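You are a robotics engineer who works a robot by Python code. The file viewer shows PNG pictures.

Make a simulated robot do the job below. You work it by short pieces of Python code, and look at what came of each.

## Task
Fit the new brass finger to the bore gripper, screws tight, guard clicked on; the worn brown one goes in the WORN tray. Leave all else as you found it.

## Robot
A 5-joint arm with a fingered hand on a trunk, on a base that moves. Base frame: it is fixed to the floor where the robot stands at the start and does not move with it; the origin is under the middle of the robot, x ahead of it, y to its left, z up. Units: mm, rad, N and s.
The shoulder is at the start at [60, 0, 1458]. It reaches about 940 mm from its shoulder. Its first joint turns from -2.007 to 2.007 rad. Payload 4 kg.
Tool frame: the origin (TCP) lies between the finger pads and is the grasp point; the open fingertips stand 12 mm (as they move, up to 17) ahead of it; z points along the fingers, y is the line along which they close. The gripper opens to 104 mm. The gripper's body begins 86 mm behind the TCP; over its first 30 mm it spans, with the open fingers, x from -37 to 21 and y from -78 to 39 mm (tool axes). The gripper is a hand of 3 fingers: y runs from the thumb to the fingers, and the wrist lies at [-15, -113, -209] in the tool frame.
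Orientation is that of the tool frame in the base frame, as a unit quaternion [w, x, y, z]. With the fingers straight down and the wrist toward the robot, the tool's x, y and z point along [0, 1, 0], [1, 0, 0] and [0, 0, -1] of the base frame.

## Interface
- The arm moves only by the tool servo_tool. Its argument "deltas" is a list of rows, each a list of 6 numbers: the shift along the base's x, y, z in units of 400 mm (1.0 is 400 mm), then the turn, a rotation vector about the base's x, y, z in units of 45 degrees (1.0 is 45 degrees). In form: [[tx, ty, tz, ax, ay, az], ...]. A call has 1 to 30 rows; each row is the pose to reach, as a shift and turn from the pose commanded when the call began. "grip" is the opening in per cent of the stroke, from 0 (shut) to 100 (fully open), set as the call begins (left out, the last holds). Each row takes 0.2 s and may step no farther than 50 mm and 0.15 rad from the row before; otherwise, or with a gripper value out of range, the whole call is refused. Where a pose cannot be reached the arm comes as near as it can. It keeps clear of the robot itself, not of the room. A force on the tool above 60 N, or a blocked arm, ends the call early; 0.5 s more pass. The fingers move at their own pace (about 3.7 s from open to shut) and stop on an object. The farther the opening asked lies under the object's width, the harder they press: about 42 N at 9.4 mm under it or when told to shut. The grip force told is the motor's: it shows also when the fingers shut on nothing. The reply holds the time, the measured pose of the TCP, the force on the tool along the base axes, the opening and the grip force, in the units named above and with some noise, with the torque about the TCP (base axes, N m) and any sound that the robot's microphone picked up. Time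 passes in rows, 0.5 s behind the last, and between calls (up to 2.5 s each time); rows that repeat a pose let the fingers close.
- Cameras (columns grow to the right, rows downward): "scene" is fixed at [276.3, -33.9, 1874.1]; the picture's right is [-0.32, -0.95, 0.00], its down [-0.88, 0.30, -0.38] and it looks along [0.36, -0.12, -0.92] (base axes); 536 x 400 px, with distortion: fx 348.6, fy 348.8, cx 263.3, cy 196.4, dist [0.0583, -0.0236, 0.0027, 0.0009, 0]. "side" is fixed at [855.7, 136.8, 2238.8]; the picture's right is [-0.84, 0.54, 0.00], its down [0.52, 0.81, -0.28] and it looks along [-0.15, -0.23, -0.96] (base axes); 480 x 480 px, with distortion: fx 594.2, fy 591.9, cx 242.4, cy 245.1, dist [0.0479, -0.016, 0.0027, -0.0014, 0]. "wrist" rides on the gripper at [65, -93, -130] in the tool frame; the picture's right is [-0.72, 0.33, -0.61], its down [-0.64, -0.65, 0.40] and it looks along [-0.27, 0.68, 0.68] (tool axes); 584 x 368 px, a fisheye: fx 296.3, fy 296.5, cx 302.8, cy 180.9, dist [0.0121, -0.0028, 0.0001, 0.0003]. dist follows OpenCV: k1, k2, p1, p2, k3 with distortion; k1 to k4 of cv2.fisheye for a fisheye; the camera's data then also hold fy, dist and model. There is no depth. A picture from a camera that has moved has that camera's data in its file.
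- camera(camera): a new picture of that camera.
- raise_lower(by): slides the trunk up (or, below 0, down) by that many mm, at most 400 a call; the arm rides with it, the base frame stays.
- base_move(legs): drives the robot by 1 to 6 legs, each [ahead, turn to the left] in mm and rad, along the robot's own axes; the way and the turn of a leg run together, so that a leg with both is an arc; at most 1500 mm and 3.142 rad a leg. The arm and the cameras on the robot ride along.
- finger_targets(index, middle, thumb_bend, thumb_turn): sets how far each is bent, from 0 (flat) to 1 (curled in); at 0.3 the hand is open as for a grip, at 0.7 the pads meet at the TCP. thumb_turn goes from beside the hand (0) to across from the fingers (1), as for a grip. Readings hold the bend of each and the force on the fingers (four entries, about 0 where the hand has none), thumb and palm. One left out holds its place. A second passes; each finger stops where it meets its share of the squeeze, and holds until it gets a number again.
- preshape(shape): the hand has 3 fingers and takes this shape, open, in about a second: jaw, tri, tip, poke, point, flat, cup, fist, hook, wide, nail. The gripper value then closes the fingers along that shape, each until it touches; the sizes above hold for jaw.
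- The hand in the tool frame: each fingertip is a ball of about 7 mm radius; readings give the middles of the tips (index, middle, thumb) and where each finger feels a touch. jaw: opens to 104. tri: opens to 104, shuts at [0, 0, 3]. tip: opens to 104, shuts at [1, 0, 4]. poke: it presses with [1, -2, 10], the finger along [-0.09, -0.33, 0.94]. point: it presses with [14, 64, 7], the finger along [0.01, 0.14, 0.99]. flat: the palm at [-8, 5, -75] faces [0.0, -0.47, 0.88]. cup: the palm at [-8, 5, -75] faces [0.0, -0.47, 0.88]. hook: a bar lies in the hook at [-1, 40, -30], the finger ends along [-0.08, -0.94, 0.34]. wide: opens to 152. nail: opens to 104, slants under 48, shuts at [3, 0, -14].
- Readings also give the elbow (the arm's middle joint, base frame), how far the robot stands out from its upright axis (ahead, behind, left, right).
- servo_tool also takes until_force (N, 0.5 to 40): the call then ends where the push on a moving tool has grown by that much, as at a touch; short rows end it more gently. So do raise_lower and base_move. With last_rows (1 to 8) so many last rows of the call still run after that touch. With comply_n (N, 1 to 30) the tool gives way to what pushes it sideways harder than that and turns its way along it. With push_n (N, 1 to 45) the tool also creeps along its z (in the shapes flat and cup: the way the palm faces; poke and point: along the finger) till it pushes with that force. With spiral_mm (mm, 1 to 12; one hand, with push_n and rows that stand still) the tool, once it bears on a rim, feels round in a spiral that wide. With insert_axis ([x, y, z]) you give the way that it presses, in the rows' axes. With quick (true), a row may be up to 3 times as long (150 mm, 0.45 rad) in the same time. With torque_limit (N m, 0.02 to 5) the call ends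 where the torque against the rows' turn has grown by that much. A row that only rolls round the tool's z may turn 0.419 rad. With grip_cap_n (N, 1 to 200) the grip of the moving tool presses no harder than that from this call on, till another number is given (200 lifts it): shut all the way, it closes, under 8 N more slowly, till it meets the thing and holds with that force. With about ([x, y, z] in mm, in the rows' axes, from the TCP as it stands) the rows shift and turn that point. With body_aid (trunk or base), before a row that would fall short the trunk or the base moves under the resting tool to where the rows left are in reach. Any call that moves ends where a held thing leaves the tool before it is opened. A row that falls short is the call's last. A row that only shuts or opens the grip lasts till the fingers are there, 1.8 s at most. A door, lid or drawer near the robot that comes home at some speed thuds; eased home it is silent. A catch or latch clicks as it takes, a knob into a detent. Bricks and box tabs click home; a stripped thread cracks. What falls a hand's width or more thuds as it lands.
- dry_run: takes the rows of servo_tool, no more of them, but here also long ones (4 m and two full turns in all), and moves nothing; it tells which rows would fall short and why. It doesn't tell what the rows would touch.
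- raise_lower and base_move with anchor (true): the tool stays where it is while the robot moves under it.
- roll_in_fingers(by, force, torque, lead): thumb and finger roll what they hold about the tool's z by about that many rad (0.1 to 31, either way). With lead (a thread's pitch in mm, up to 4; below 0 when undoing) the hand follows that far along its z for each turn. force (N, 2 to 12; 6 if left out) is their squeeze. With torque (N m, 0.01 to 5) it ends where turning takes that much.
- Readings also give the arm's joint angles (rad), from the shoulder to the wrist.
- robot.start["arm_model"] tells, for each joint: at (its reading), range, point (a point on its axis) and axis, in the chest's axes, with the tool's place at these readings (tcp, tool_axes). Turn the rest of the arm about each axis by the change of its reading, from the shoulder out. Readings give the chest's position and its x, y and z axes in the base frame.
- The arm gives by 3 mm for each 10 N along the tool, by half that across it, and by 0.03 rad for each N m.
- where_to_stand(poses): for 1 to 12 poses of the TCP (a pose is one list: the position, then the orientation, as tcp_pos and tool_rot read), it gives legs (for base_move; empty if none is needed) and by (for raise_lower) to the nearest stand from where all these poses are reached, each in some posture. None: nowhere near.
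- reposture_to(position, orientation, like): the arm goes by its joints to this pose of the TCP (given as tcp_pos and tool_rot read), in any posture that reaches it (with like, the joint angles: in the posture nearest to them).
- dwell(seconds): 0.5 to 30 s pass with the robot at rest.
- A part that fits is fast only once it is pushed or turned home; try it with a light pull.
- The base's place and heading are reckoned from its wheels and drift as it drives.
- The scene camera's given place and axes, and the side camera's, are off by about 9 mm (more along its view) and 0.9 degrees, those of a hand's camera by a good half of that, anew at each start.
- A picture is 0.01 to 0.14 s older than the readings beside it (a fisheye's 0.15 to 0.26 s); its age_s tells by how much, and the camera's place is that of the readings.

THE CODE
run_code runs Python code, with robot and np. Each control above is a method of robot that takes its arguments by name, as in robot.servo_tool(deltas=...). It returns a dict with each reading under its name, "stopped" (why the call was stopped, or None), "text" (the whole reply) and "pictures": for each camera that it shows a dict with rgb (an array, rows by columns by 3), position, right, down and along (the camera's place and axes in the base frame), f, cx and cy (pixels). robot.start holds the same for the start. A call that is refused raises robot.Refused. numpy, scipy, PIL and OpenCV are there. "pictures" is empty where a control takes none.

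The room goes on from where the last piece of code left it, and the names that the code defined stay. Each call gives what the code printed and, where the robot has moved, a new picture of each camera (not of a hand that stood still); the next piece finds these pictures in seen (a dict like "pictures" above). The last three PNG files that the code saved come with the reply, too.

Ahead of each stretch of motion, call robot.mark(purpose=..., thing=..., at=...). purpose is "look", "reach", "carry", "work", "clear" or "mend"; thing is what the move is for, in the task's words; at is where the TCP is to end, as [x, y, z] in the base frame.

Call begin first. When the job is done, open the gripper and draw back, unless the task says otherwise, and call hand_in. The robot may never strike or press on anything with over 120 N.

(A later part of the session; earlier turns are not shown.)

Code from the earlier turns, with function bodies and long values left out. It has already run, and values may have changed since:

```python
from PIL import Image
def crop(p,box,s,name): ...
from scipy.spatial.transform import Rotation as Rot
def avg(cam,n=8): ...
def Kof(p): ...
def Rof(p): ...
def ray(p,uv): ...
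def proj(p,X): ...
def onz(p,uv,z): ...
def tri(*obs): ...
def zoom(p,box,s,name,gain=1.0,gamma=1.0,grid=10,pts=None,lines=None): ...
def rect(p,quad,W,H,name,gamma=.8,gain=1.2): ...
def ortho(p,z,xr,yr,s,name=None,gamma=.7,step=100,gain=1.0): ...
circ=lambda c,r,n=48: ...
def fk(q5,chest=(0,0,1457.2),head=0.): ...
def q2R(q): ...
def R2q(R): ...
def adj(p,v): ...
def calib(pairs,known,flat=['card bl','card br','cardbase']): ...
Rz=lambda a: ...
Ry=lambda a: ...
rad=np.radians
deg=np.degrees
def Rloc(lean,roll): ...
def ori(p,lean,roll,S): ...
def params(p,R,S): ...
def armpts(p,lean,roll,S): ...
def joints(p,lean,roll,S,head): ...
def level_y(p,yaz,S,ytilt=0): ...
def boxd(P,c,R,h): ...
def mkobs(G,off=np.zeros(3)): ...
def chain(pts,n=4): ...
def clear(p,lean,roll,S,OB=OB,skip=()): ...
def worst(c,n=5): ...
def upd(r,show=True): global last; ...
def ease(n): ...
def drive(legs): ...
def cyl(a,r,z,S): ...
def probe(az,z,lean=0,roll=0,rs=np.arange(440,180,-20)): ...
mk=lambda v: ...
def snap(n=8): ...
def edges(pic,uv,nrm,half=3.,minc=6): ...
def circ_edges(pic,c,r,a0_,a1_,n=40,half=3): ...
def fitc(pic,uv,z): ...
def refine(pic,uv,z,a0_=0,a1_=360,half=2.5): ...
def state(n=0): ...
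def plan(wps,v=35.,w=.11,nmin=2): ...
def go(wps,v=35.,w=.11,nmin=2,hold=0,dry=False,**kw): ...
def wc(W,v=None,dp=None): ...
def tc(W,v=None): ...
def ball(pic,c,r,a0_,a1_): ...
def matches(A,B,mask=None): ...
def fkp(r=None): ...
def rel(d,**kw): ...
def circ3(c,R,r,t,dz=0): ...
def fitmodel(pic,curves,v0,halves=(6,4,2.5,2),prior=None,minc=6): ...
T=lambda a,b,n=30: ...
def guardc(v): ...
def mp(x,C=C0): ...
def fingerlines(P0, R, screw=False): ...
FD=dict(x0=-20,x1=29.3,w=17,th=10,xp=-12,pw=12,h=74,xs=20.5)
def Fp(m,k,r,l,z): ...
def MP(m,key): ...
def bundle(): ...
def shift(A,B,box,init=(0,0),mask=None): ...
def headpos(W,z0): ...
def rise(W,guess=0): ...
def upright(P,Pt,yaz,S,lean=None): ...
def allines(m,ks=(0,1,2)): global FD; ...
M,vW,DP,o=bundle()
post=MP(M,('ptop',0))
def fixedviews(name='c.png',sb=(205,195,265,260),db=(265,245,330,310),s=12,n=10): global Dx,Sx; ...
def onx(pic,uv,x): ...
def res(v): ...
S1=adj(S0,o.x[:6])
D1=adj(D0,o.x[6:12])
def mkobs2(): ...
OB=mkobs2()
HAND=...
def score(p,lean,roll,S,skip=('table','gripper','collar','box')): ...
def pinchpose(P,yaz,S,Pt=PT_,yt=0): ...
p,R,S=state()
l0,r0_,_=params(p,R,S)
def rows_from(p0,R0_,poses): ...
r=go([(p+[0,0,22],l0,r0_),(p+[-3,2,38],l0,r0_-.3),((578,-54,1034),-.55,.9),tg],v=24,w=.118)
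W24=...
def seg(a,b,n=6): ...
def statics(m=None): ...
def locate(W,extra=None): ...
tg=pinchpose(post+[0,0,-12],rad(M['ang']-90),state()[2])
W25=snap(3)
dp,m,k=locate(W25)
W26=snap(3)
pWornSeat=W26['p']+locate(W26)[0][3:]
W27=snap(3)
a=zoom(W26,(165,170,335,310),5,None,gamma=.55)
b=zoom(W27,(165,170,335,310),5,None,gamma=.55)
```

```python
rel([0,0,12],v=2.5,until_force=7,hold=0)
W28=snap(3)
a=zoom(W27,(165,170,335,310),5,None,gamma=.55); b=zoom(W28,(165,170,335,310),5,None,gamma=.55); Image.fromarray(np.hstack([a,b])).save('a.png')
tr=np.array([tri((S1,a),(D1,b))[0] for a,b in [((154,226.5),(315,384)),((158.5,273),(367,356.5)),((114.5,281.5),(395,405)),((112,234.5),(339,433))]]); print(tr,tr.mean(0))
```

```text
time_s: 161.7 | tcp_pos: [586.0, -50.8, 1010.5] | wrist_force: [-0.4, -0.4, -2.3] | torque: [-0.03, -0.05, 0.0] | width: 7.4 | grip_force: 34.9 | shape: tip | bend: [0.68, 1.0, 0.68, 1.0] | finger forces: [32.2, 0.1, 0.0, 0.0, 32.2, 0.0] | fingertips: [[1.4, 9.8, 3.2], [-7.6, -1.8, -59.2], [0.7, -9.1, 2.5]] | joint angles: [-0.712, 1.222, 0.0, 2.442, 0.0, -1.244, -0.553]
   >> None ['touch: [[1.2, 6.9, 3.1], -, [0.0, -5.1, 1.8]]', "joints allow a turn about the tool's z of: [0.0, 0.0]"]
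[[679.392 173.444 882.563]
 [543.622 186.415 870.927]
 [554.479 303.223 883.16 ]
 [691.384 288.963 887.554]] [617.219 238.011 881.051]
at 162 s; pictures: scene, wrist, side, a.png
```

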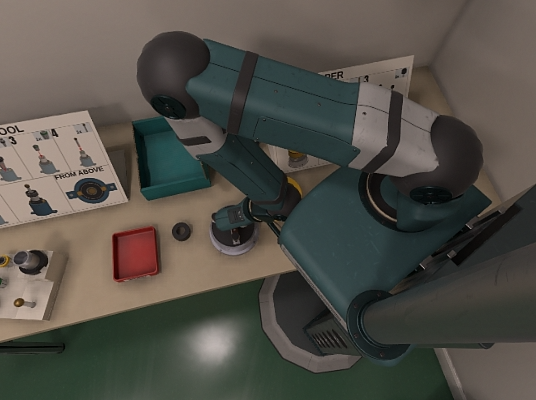

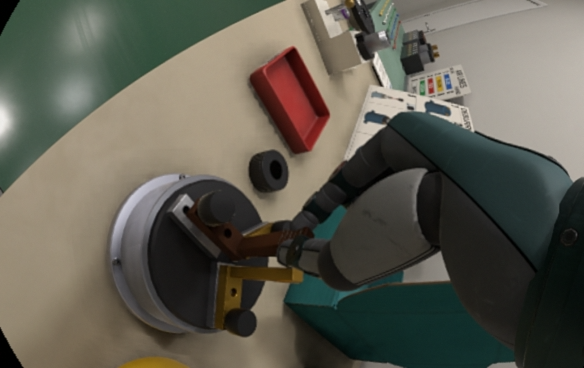

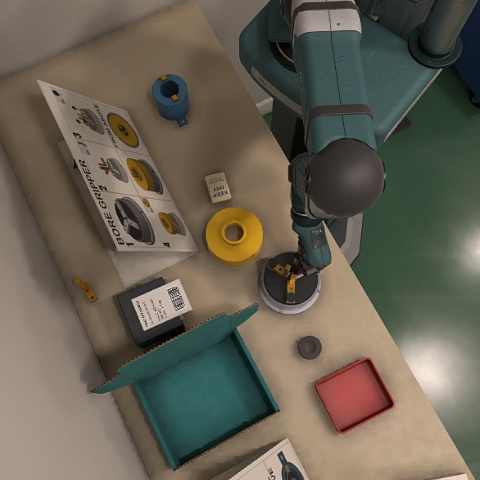

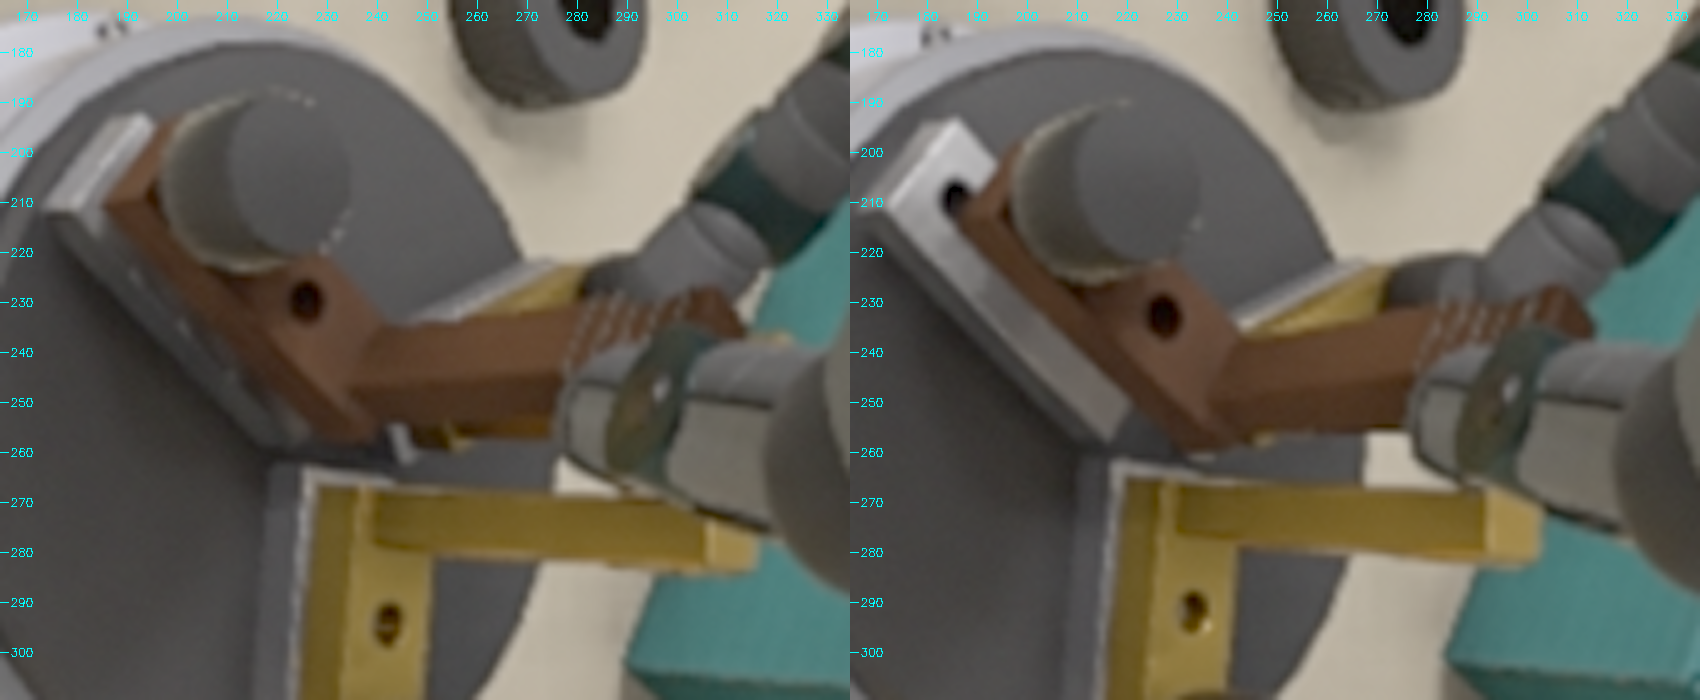

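```python
def fedges(P0,R,pic,holes=(0,1),top=45,x1lim=None):
    f=FD; w=f['w']/2; pw=f['pw']/2; x1=f['x1']; cam=R.T@(pic['position']-P0); s=np.sign(cam[1]); C=[]
    C.append(seg((f['x0'],s*w,0),(x1,s*w,0),12)); C.append(seg((f['x0'],s*w,f['th']),(x1lim or x1,s*w,f['th']),8))
    if x1lim is None: C.append(seg((-6,-s*w,f['th']),(x1,-s*w,f['th']),10)); C.append(seg((x1,-w,f['th']),(x1,w,f['th']),5))
    else: C.append(seg((-8,-s*w,f['th']),(3,-s*w,f['th']),4))
    if cam[0]>x1: C.append(seg((x1,-w,0),(x1,w,0),6))
    C.append(seg((f['xp'],-s*pw,f['th']+3),(f['xp'],-s*pw,top),8)); C.append(seg((f['xp'],s*pw,f['th']),(f['xp'],s*pw,top),8)); C.append(seg((f['x0'],s*pw,f['th']+3),(f['x0'],s*pw,top),8))
    for h in holes: C.append(circ3((h*f['xs'],0,f['th']),np.eye(3),2.9,T(0,330,12)))
    return [P0+c@R.T for c in C]
def fitfinger(pic,P0,R,halves=(4,3,2,1.5),flat=False,**kw):
    mk=lambda v:(P0+v[:3],Rot.from_rotvec(v[3:]).as_matrix()@R)
    wts=np.array([.1,.1,5 if flat else .1,300 if flat else 2,300 if flat else 2,2])
    v,m,k=fitmodel(pic,lambda v:fedges(*mk(v),pic,**kw),np.zeros(6),halves=halves,prior=lambda v:v*wts,minc=4)
    return (*mk(v),m,k)
SEAT=Fp(M,0,M['rp'],0,M['zj']); Rf=Rz(rad(M['ang'])); allines(M)
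Pw,Rw=W26['R'].T@(SEAT-pWornSeat),W26['R'].T@Rf
W29=snap(1)
for W in (W26,W27,W28,W29):
    Pw,Rw,m,k=fitfinger(tc(W),Pw,Rw,holes=(0,),x1lim=8); print(Pw,deg(Rot.from_matrix(Rf.T@W['R']@Rw).as_rotvec()),round(m,2),k)
p,R,S=state(); l,ro,_=params(p,R,S)
robot.mark(purpose='carry',thing='worn brown finger',at=[630,240,927])
go([(p+[-8,3,14],l,ro),((570,-10,1030),l,ro),((575,30,1028),l,ro)],v=16)
W30=snap(2)
go([((600,140,1005),l,ro),((626,230,985),l,ro),((630,240,945),l,ro)],v=24,hold=1)
W31=snap(2)
a=zoom(W30,(150,170,335,350),5,'a.png',gamma=.55); zoom(W31,(130,100,380,350),4,'b.png',gamma=.6,lines=[proj(tc(W31),L) for L in fingerlines(Pw,Rw)])
```

```text
[34.947 -1.783 50.72 ] [ 4.106 -2.534 -1.922] 0.12 47
[33.066 -1.191 53.187] [ 1.723  1.993 -1.011] 0.17 50
[30.429 -2.097 53.82 ] [ 1.504  5.9   -0.957] 0.16 57
[30.366 -1.941 54.13 ] [ 1.365  5.847 -0.671] 0.14 52
time_s: 163.5 | tcp_pos: [573.7, 30.3, 1028.8] | wrist_force: [-0.1, -0.8, -1.8] | torque: [0.0, -0.04, 0.02] | width: 6.8 | grip_force: 34.9 | shape: tip | bend: [0.68, 1.0, 0.68, 1.0] | finger forces: [32.2, 0.0, 0.1, 0.0, 32.1, 0.1] | fingertips: [[1.4, 9.8, 3.2], [-7.6, -1.8, -59.2], [0.7, -9.1, 2.5]] | joint angles: [-0.841, 1.093, 0.0, 2.334, 0.0, -1.007, -0.553]
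   >> None ['touch: [[0.8, 6.2, 3.1], -, [-0.1, -5.0, 1.6]]', "joints allow a turn about the tool's z of: [0.0, 0.0]"]
time_s: 166.3 | tcp_pos: [631.0, 238.4, 943.8] | wrist_force: [-0.5, 0.4, -1.7] | torque: [-0.01, -0.03, -0.01] | width: 7.1 | grip_force: 35.6 | shape: tip | bend: [0.68, 1.0, 0.68, 1.0] | finger forces: [32.2, 0.0, 0.0, 0.0, 32.2, 0.0] | fingertips: [[1.4, 9.8, 3.2], [-7.6, -1.8, -59.2], [0.7, -9.1, 2.5]] | joint angles: [-0.887, 1.398, 0.0, 1.48, 0.0, -0.456, -0.557]
   >> None ['touch: [[0.8, 7.1, 3.2], -, [0.1, -4.7, 1.3]]', "joints allow a turn about the tool's z of: [0.0, 0.0]"]
at 166 s; pictures: scene, wrist, side, a.png, b.png
```

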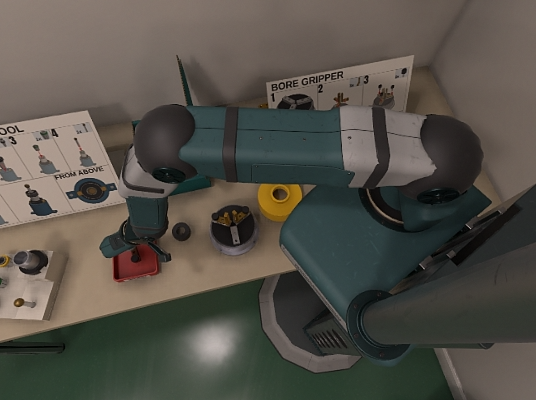

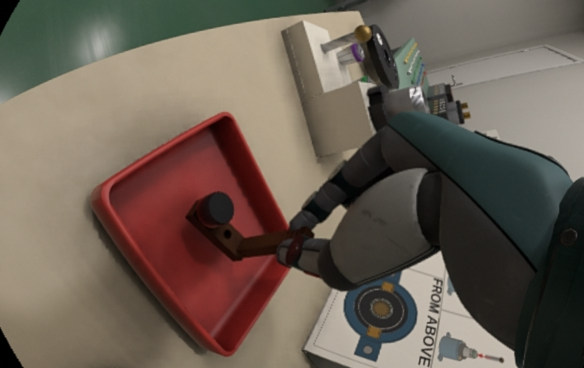

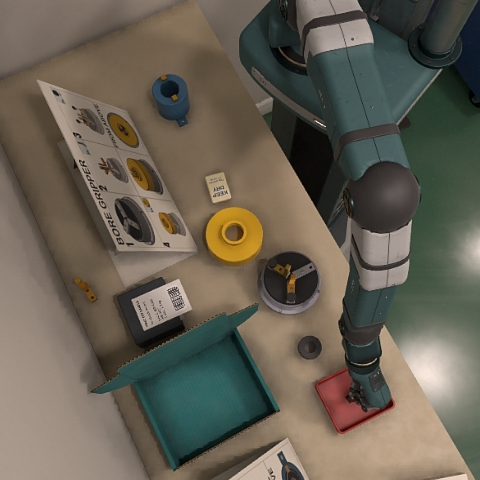

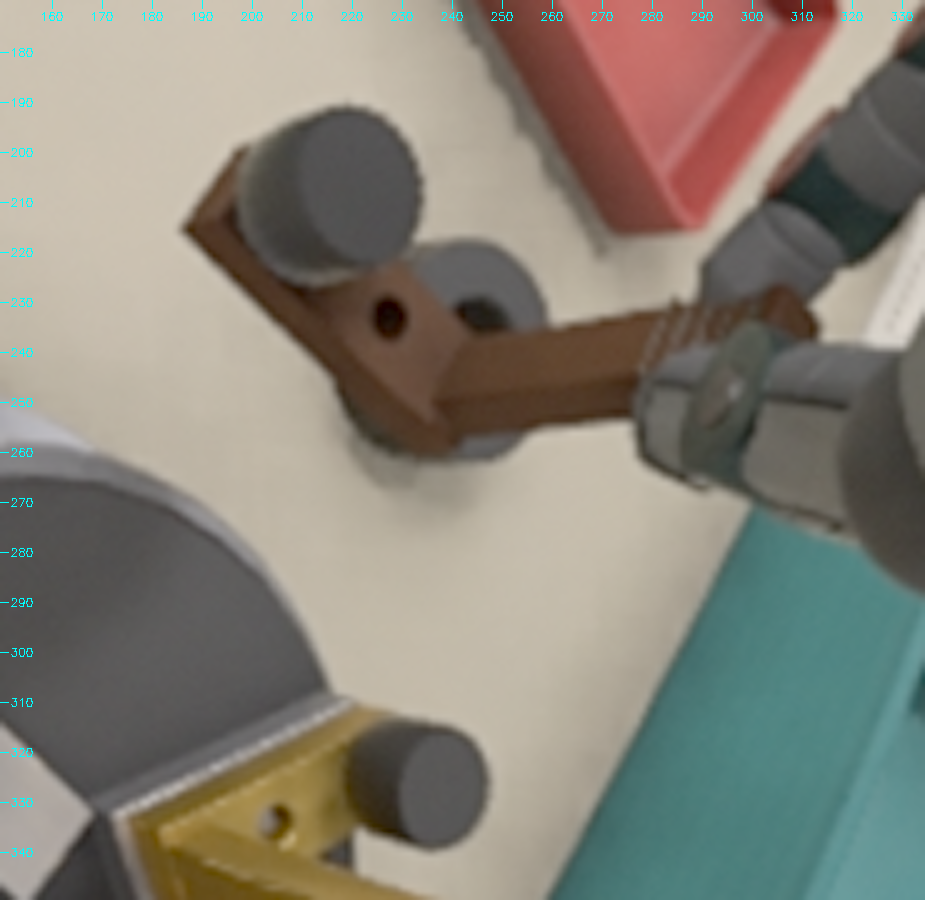

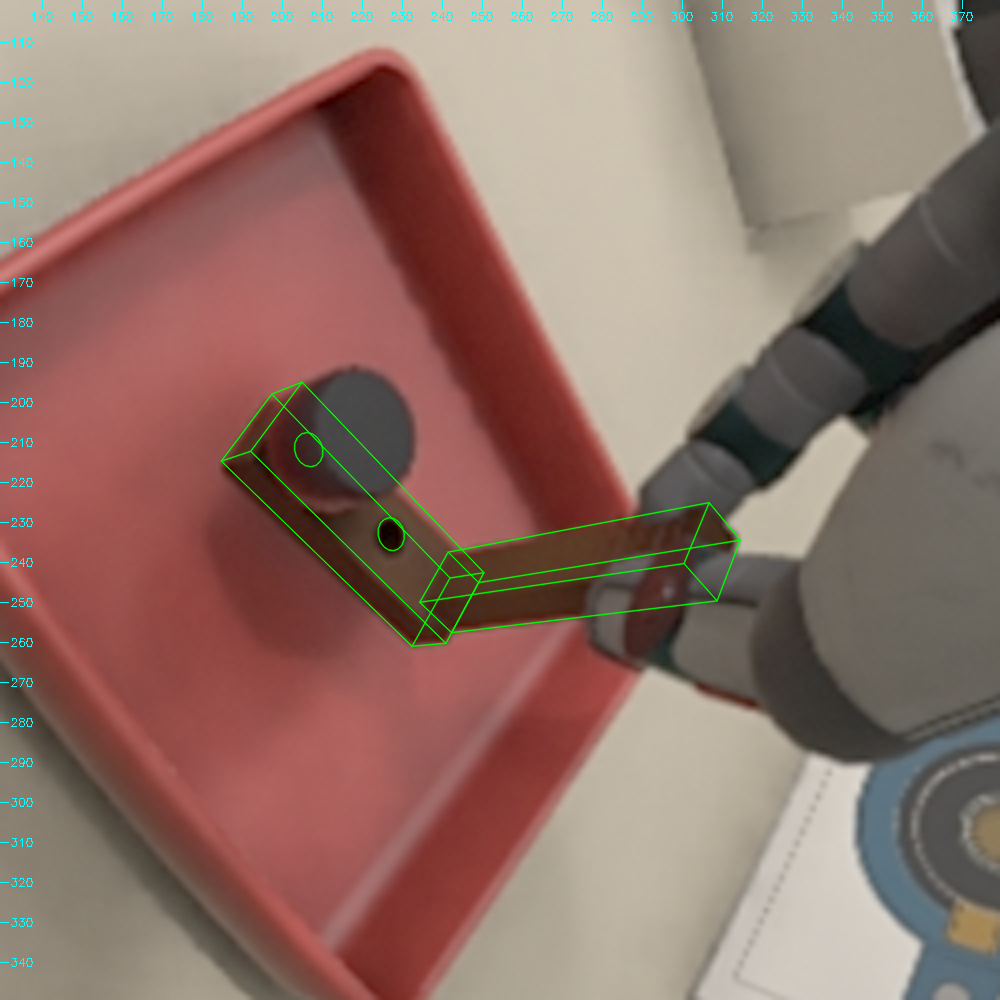

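```python
rel([1,0,-24],v=2,until_force=4)
W32=snap(2); P_,R_,m,k=fitfinger(tc(W32),Pw+[2,0,-1.5],Rw,holes=(0,),x1lim=8); print(W32['p']+W32['R']@P_,deg(Rot.from_matrix(W32['R']@R_).as_euler('ZYX')),m,k)
zoom(W32,(165,170,335,310),6,'a.png',gamma=.55,lines=[proj(tc(W32),L) for L in fingerlines(P_,R_)])
zoom(W30,(90,270,250,368),8,'b.png',gamma=.6)
```

```text
time_s: 169.3 | tcp_pos: [630.9, 241.4, 926.4] | wrist_force: [-0.5, -0.2, -0.5] | torque: [0.01, 0.0, 0.0] | width: 7.2 | grip_force: 34.8 | shape: tip | bend: [0.68, 1.0, 0.67, 1.0] | finger forces: [32.4, 0.0, 0.0, 0.0, 32.5, 0.0] | fingertips: [[1.4, 9.8, 3.2], [-7.6, -1.8, -59.2], [1.5, -10.3, 1.9]] | joint angles: [-0.885, 1.454, 0.0, 1.421, 0.0, -0.452, -0.559]
   >> stopped in row 13: the force on the tool changed by as much as was asked; the commanded pose now lies on the row's line, as far along as the tool got ['touch: [[0.7, 7.3, 3.3], -, [0.0, -4.6, 1.5]]', "joints allow a turn about the tool's z of: [0.0, 0.0]", "stopped in row 13: the force on the tool changed by as much as was asked; the commanded pose now lies on the row's line, as far along as the tool got"]
STOP stopped in row 13: the force on the tool changed by as much as was asked; the commanded pose now lies on the row's line, as far along as the tool got
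[616.253 238.725 865.057] [-175.559   -0.077    2.041] 0.12328715772864042 63
at 169 s; pictures: scene, wrist, side, a.png, b.png
```

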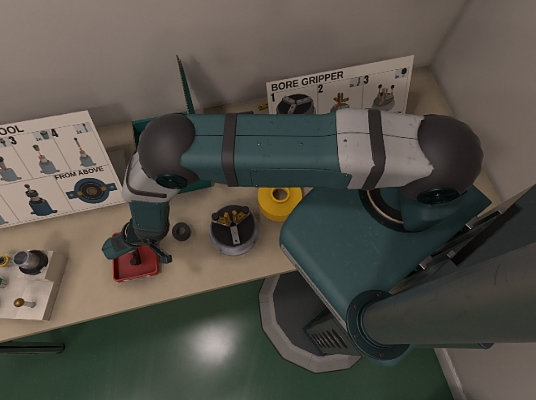

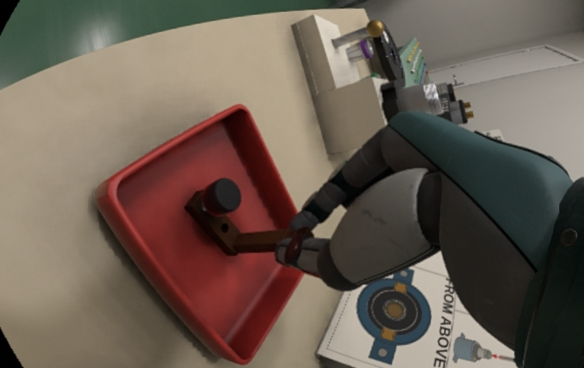

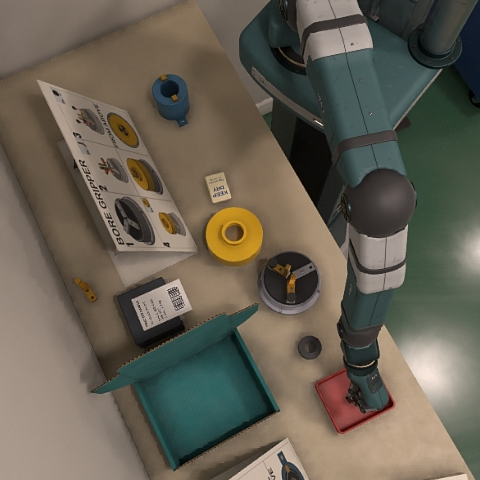

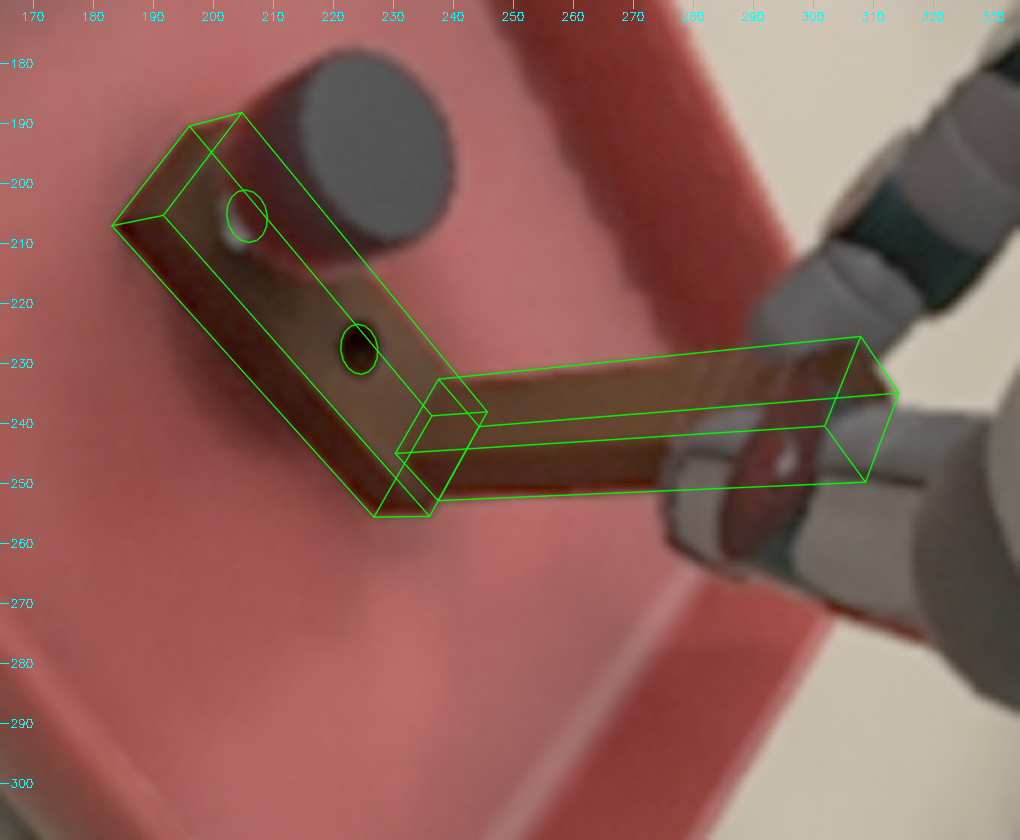

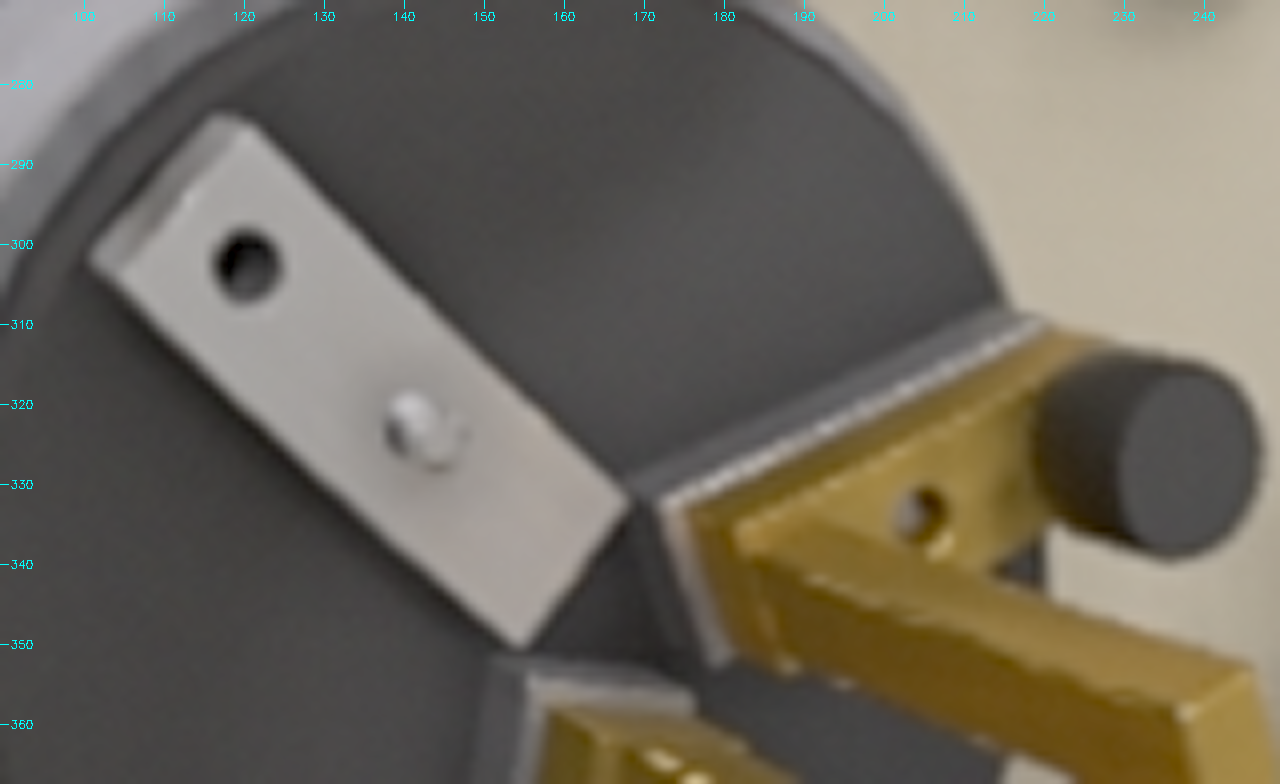

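```python
PWT,RWT=W32['p']+W32['R']@P_,W32['R']@R_
robot.mark(purpose='clear',thing='worn brown finger',at=[631,241,975])
upd(robot.servo_tool(deltas=[[0]*6],grip=30))
W33=snap(2); zoom(W33,(165,160,335,310),6,'a.png',gamma=.5)
HTIP=dict(HAND); HPOINT=dict(HAND); HPOINT['index']=chain([[12,25,-78,9],[14,55,-40,8.5],[14,61,-16,8],[14,63,0,7]]); HPOINT['thumb']=chain([[10,-45,-95,16],[4,-40,-55,14],[0,-25,-22,10],[0,0,-20,9]])
def pathcheck(wps,hand,skip=('table',),**kw):
    global HAND
    HAND=hand; _,_,poses,Q=plan(wps,v=10,w=.04); S=state()[2]; mn={}
    for f in Q:
        c=clear(f[:3],f[3],f[4],S,OB,skip)[0]
        for k,v in c.items():
            if k not in mn or v<mn[k][0]: mn[k]=(v,f[:3].round())
    return [(k,round(v[0]),v[1].tolist()) for k,v in sorted(mn.items(),key=lambda x:x[1][0])[:6]]
def tippose(P,lean,roll,Pt=np.array([14,63,0.])):
    S=state()[2]; p=np.array(P,float)
    for i in range(6): p=np.array(P)-ori(p,lean,roll,S)[0]@Pt
    return p,lean,roll
HAND=HPOINT; S=state()[2]
for lean in (-26,-29,-32,-35):
    for roll in (-20,0,20,40):
        t=tippose((1009,-261.5,880),rad(lean),rad(roll)); m,c,R,az,D=score(*t,S); print(lean,roll,round(D),worst(c,4))
```

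```text
time_s: 170.7 | tcp_pos: [634.4, 239.8, 926.6] | wrist_force: [-0.3, 1.0, -0.1] | torque: [0.0, -0.04, 0.01] | width: 33.2 | grip_force: 0.0 | shape: tip | bend: [0.57, 0.94, 0.57, 1.0] | finger forces: [0.0, 0.1, 0.1, 0.0, 0.0, 0.1] | fingertips: [[-0.3, 23.2, 4.3], [-8.0, -4.6, -47.6], [-0.1, -24.4, 2.8]] | joint angles: [-0.883, 1.454, 0.0, 1.421, 0.0, -0.452, -0.559]
   >> None ['mean force: [-0.15, 0.0, 0.1]', "joints allow a turn about the tool's z of: [0.0, 0.0]"]
-26 -20 614 [(('forearm', 'card'), 15), (('cam', 'card'), 17), (('palm', 'wall'), 20), (('wrist', 'card'), 25)]
-26 0 606 [(('forearm', 'card'), 5), (('wrist', 'card'), 14), (('palm', 'wall'), 27), (('index', 'wall'), 29)]
-26 20 600 [(('forearm', 'card'), -4), (('wrist', 'card'), 5), (('index', 'wall'), 29), (('palm', 'wall'), 32)]
-26 40 595 [(('forearm', 'card'), -11), (('wrist', 'card'), -3), (('thumb', 'printer'), 15), (('index', 'wall'), 31)]
-29 -20 625 [(('palm', 'wall'), 15), (('middle', 'wall'), 22), (('cam', 'card'), 24), (('forearm', 'card'), 26)]
-29 0 617 [(('forearm', 'card'), 18), (('palm', 'wall'), 22), (('index', 'wall'), 27), (('wrist', 'card'), 28)]
-29 20 610 [(('forearm', 'card'), 10), (('wrist', 'card'), 18), (('index', 'wall'), 27), (('palm', 'wall'), 27)]
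-29 40 605 [(('forearm', 'card'), 3), (('wrist', 'card'), 11), (('thumb', 'printer'), 15), (('index', 'wall'), 29)]
-32 -20 636 [(('palm', 'wall'), 10), (('middle', 'wall'), 17), (('forearm', 'wall'), 21), (('index', 'wall'), 27)]
-32 0 628 [(('palm', 'wall'), 17), (('index', 'wall'), 25), (('middle', 'wall'), 25), (('forearm', 'card'), 28)]
-32 20 620 [(('forearm', 'card'), 22), (('palm', 'wall'), 23), (('index', 'wall'), 25), (('wrist', 'card'), 31)]
-32 40 616 [(('thumb', 'printer'), 16), (('forearm', 'card'), 17), (('wrist', 'card'), 24), (('index', 'wall'), 27)]
-35 -20 648 [(('palm', 'wall'), 5), (('forearm', 'wall'), 7), (('middle', 'wall'), 13), (('wrist', 'wall'), 15)]
-35 0 639 [(('palm', 'wall'), 12), (('forearm', 'wall'), 18), (('middle', 'wall'), 21), (('index', 'wall'), 23)]
-35 20 632 [(('palm', 'wall'), 18), (('index', 'wall'), 23), (('forearm', 'wall'), 27), (('middle', 'wall'), 31)]
-35 40 627 [(('thumb', 'printer'), 16), (('palm', 'wall'), 22), (('index', 'wall'), 25), (('forearm', 'card'), 27)]
at 171 s; pictures: scene, wrist, side, a.png
```

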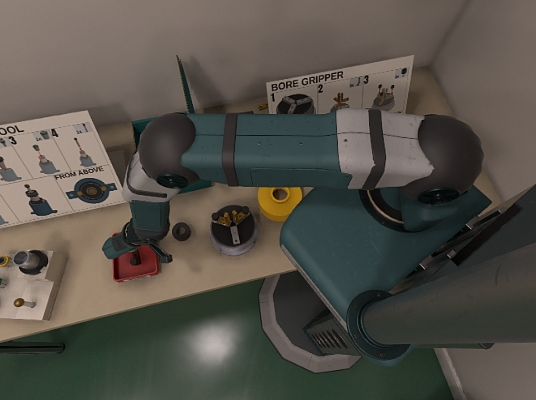

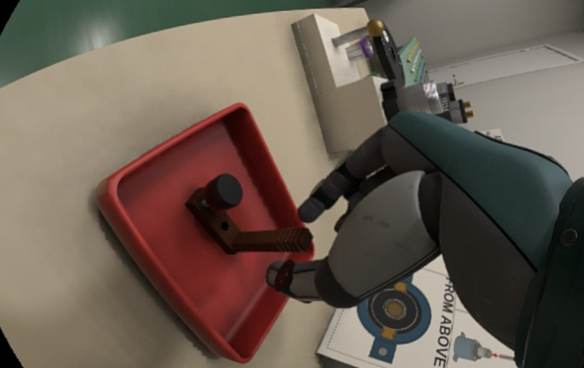

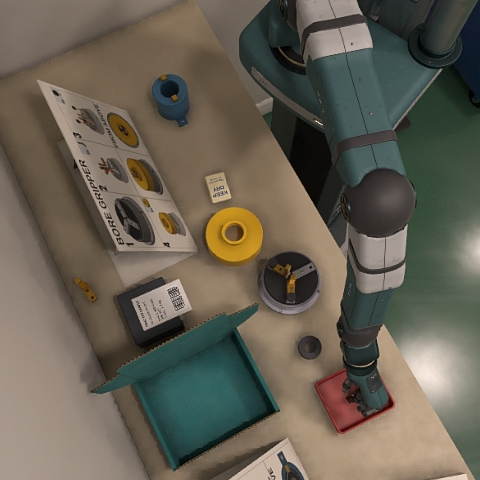

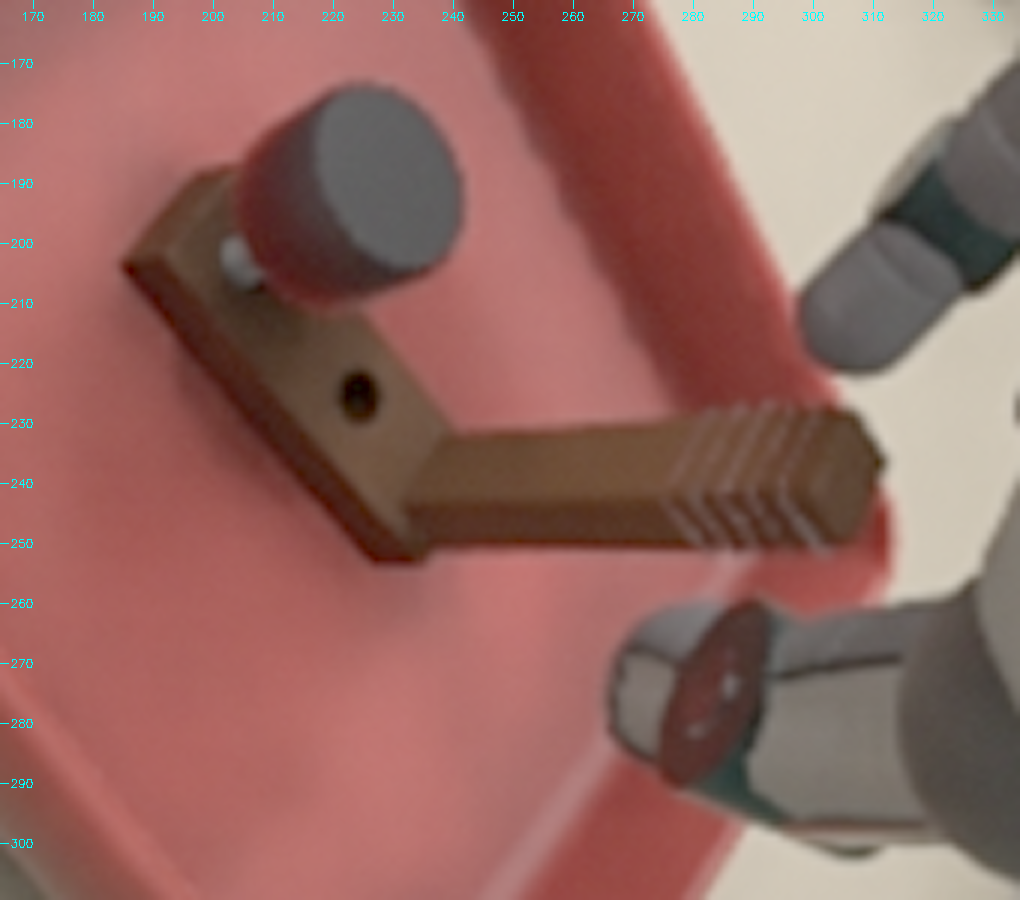

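```python
OB['newpost']=(np.array([1012,-297,898.]),Rz(rad(95)),np.array([4.3,5.7,33.7]))
p,R,S=state(); l,ro,_=params(p,R,S); LD,RD=rad(-32),rad(15)
w1=[(p+[-6,0,30],l,ro),((622,200,1000),0,-.4),((615,20,1045),-.1,-.2),((640,-100,1045),-.2,0),((730,-150,1035),-.3,.1),((860,-158,1015),-.45,.2)]
w2=[tippose((1000,-185,985),LD,RD),tippose((1007,-240,915),LD,RD)]
c1_=pathcheck(w1,HTIP); print(c1_); print(pathcheck(w1+w2+[tippose((1009,-261,880),LD,RD)],HPOINT))
if c1_[0][1]>12:
    robot.mark(purpose='reach',thing='new brass finger',at=[float(x) for x in tippose((1009,-261,880),LD,RD)[0]])
    if go(w1,v=32):
        upd(robot.preshape(shape='point')); W34=snap(2)
        zoom(W34,(0,0,584,368),2.5,'a.png',gamma=.65,grid=50,pts=proj(tc(W34),W34['tips']),lines=[proj(wc(W34),L) for L in fingerlines((1010.8,-282,864),Rz(rad(95)))]+[proj(wc(W34),np.linspace((1049,-355,864),(1069,-78,864),12))])
```

```text
[(('palm', 'ears'), 33, [634.0, -70.0, 1045.0]), (('middle', 'ears'), 36, [631.0, -59.0, 1045.0]), (('index', 'collar'), 36, [629.0, -47.0, 1045.0]), (('thumb', 'collar'), 38, [624.0, -23.0, 1045.0]), (('index', 'ears'), 39, [636.0, -82.0, 1045.0]), (('palm', 'card'), 43, [860.0, -158.0, 1015.0])]
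[(('middle', 'newpost'), 4, [954.0, -265.0, 913.0]), (('index', 'newpost'), 19, [954.0, -265.0, 913.0]), (('palm', 'newpost'), 21, [954.0, -265.0, 913.0]), (('palm', 'wall'), 22, [954.0, -265.0, 913.0]), (('forearm', 'card'), 23, [954.0, -265.0, 913.0]), (('index', 'ears'), 24, [652.0, -107.0, 1044.0])]
time_s: 175.4 | tcp_pos: [858.4, -158.9, 1013.8] | wrist_force: [-0.9, -0.1, -0.6] | torque: [-0.01, -0.06, -0.01] | width: 33.2 | grip_force: 0.1 | shape: tip | bend: [0.57, 0.93, 0.58, 1.0] | finger forces: [0.1, 0.0, 0.1, 0.0, 0.1, 0.0] | fingertips: [[-0.3, 23.2, 4.3], [-8.0, -4.6, -47.6], [0.1, -23.2, 2.2]] | joint angles: [0.031, 1.086, 0.0, 1.785, 0.0, 0.075, 0.197]
   >> None ["joints allow a turn about the tool's z of: [0.0, 0.0]"]
time_s: 177.0 | tcp_pos: [858.2, -159.0, 1013.9] | wrist_force: [0.4, 0.1, 0.1] | torque: [0.0, -0.01, 0.02] | width: 0.0 | grip_force: 0.0 | shape: point | bend: [0.27, 0.96, 0.99, 0.59] | finger forces: [0.0, 0.1, 0.0, 0.1, 0.0, 0.0] | fingertips: [[14.1, 65.0, -1.4], [-10.4, -8.3, -50.9], [18.9, 33.9, -28.2]] | joint angles: [0.031, 1.086, 0.0, 1.789, 0.0, 0.072, 0.195]
at 177 s; pictures: scene, wrist, side, a.png
```

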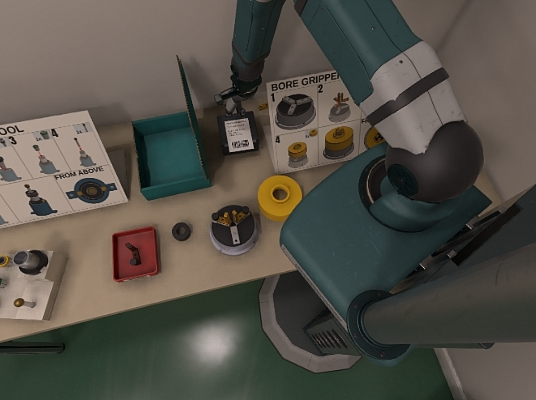

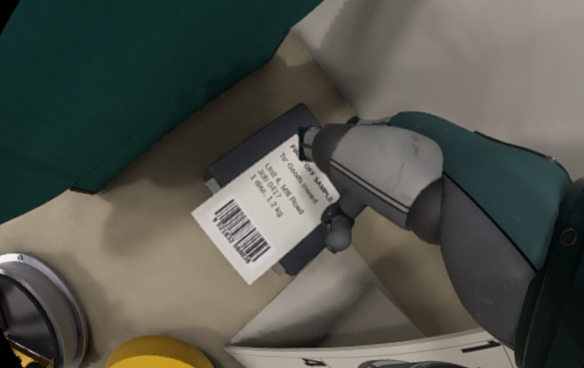

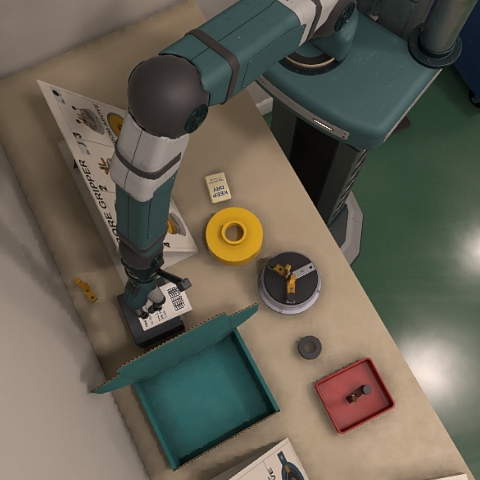

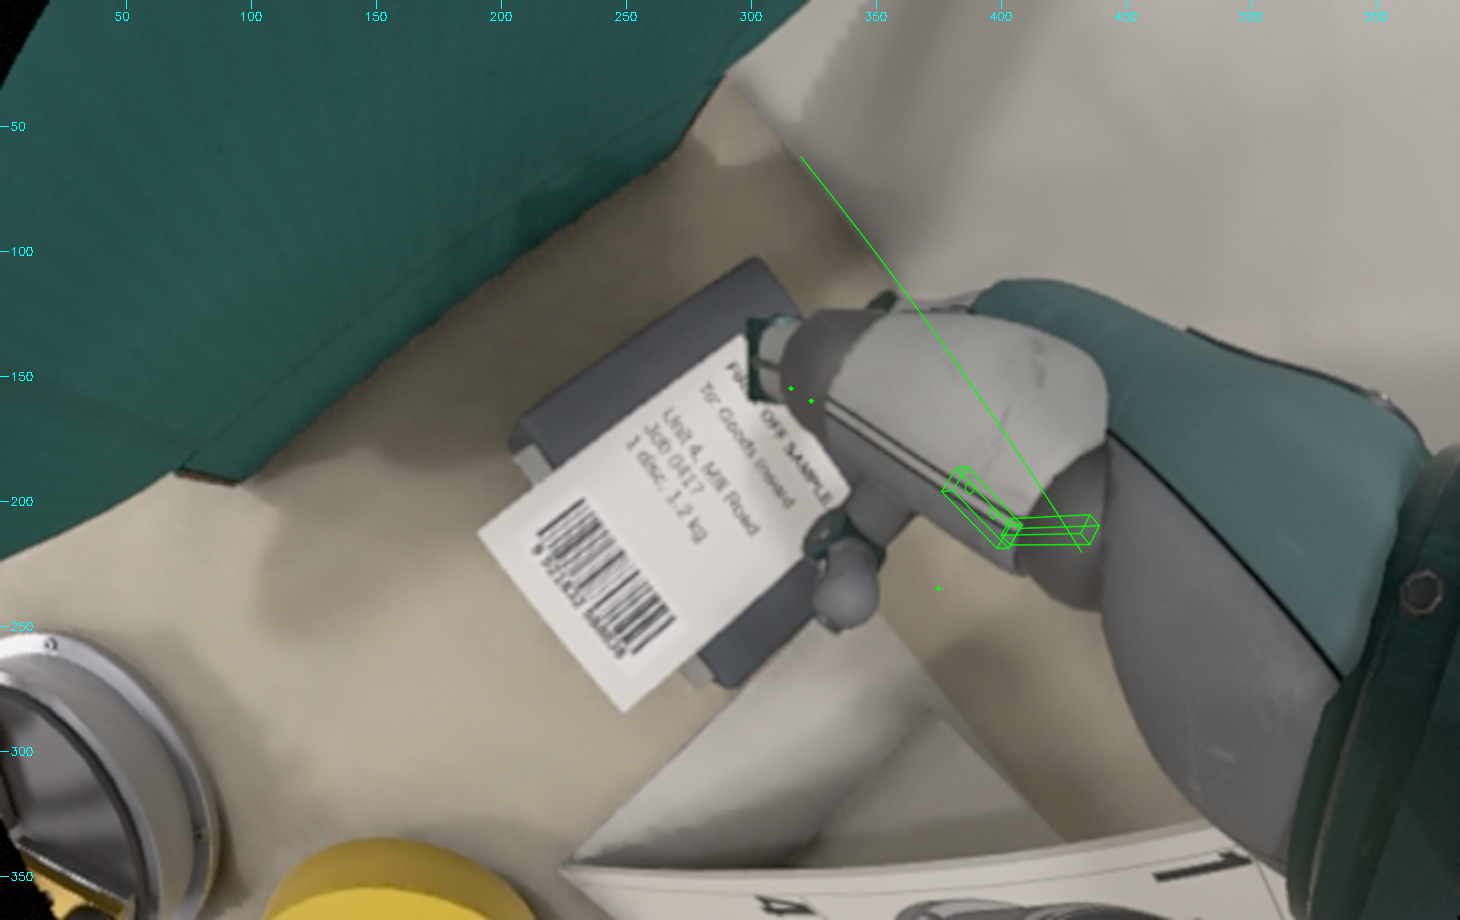

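```python
upd(robot.finger_targets(thumb_bend=.15,thumb_turn=1.0))
HPOINT['thumb']=chain([[10,-45,-95,16],[4,-58,-55,14],[0,-72,-28,9],[0,-80,-8,8]]); HPOINT['middle']=chain([[-16,25,-78,9],[-13,24,-32,8.5],[-11,0,-35,8],[-10,-8,-51,7]])
HPOINT['index']=chain([[12,25,-78,9],[14,57,-40,8.5],[14,63,-17,8],[14,65,-1.4,7]]); IT=np.array([14.1,65,-1.4])
w2=[tippose((985,-165,985),LD,RD,IT),tippose((1006,-200,955),LD,RD,IT),tippose((1008,-243,908),LD,RD,IT)]
c_=pathcheck(w2,HPOINT); print(c_)
if c_[0][1]>12:
    go(w2,v=14,hold=1)
W35=snap(3); PN,RN=np.array([1010.8,-282,864]),Rz(rad(95))
zoom(W35,(250,110,420,260),7,'a.png',gamma=.55,pts=proj(tc(W35),W35['tips']),lines=[proj(wc(W35),L) for L in fingerlines(PN,RN)]+[proj(wc(W35),np.linspace((1049,-355,864),(1069,-78,864),12))])
fixedviews(sb=(215,40,305,130),db=(45,235,145,325),s=8,n=2)
```

```text
time_s: 178.2 | tcp_pos: [858.2, -158.9, 1013.8] | wrist_force: [-0.2, 0.2, 0.3] | torque: [0.02, -0.01, 0.0] | width: 116.5 | grip_force: 0.0 | shape: fingers | bend: [0.29, 1.0, 0.29, 0.96] | finger forces: [0.1, 0.0, 0.0, 0.0, 0.1, 0.1] | fingertips: [[14.6, 63.8, 0.3], [-10.2, -7.1, -56.8], [1.0, -67.6, -1.9]] | joint angles: [0.031, 1.086, 0.0, 1.789, 0.0, 0.072, 0.195]
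   >> None ['mean force: [-0.04, -0.09, -0.27]']
[(('palm', 'wall'), 26, [951.0, -248.0, 941.0]), (('index', 'wall'), 28, [951.0, -248.0, 941.0]), (('middle', 'newpost'), 32, [951.0, -248.0, 941.0]), (('wrist', 'card'), 32, [951.0, -248.0, 941.0]), (('palm', 'card'), 36, [887.0, -167.0, 1016.0]), (('forearm', 'card'), 36, [951.0, -248.0, 941.0])]
time_s: 181.4 | tcp_pos: [949.3, -248.6, 939.5] | wrist_force: [-1.0, 0.0, -0.2] | torque: [0.03, 0.0, 0.0] | width: 119.6 | grip_force: 0.1 | shape: fingers | bend: [0.29, 1.0, 0.2, 0.96] | finger forces: [0.0, 0.0, 0.1, 0.0, 0.0, 0.0] | fingertips: [[14.6, 63.8, 0.3], [-10.2, -7.1, -56.8], [1.2, -71.8, -3.1]] | joint angles: [0.248, 1.414, 0.0, 1.241, 0.0, 0.403, 0.262]
   >> None ["joints allow a turn about the tool's z of: [0.0, 0.0]"]
at 181 s; pictures: scene, wrist, side, a.png, c.png
```

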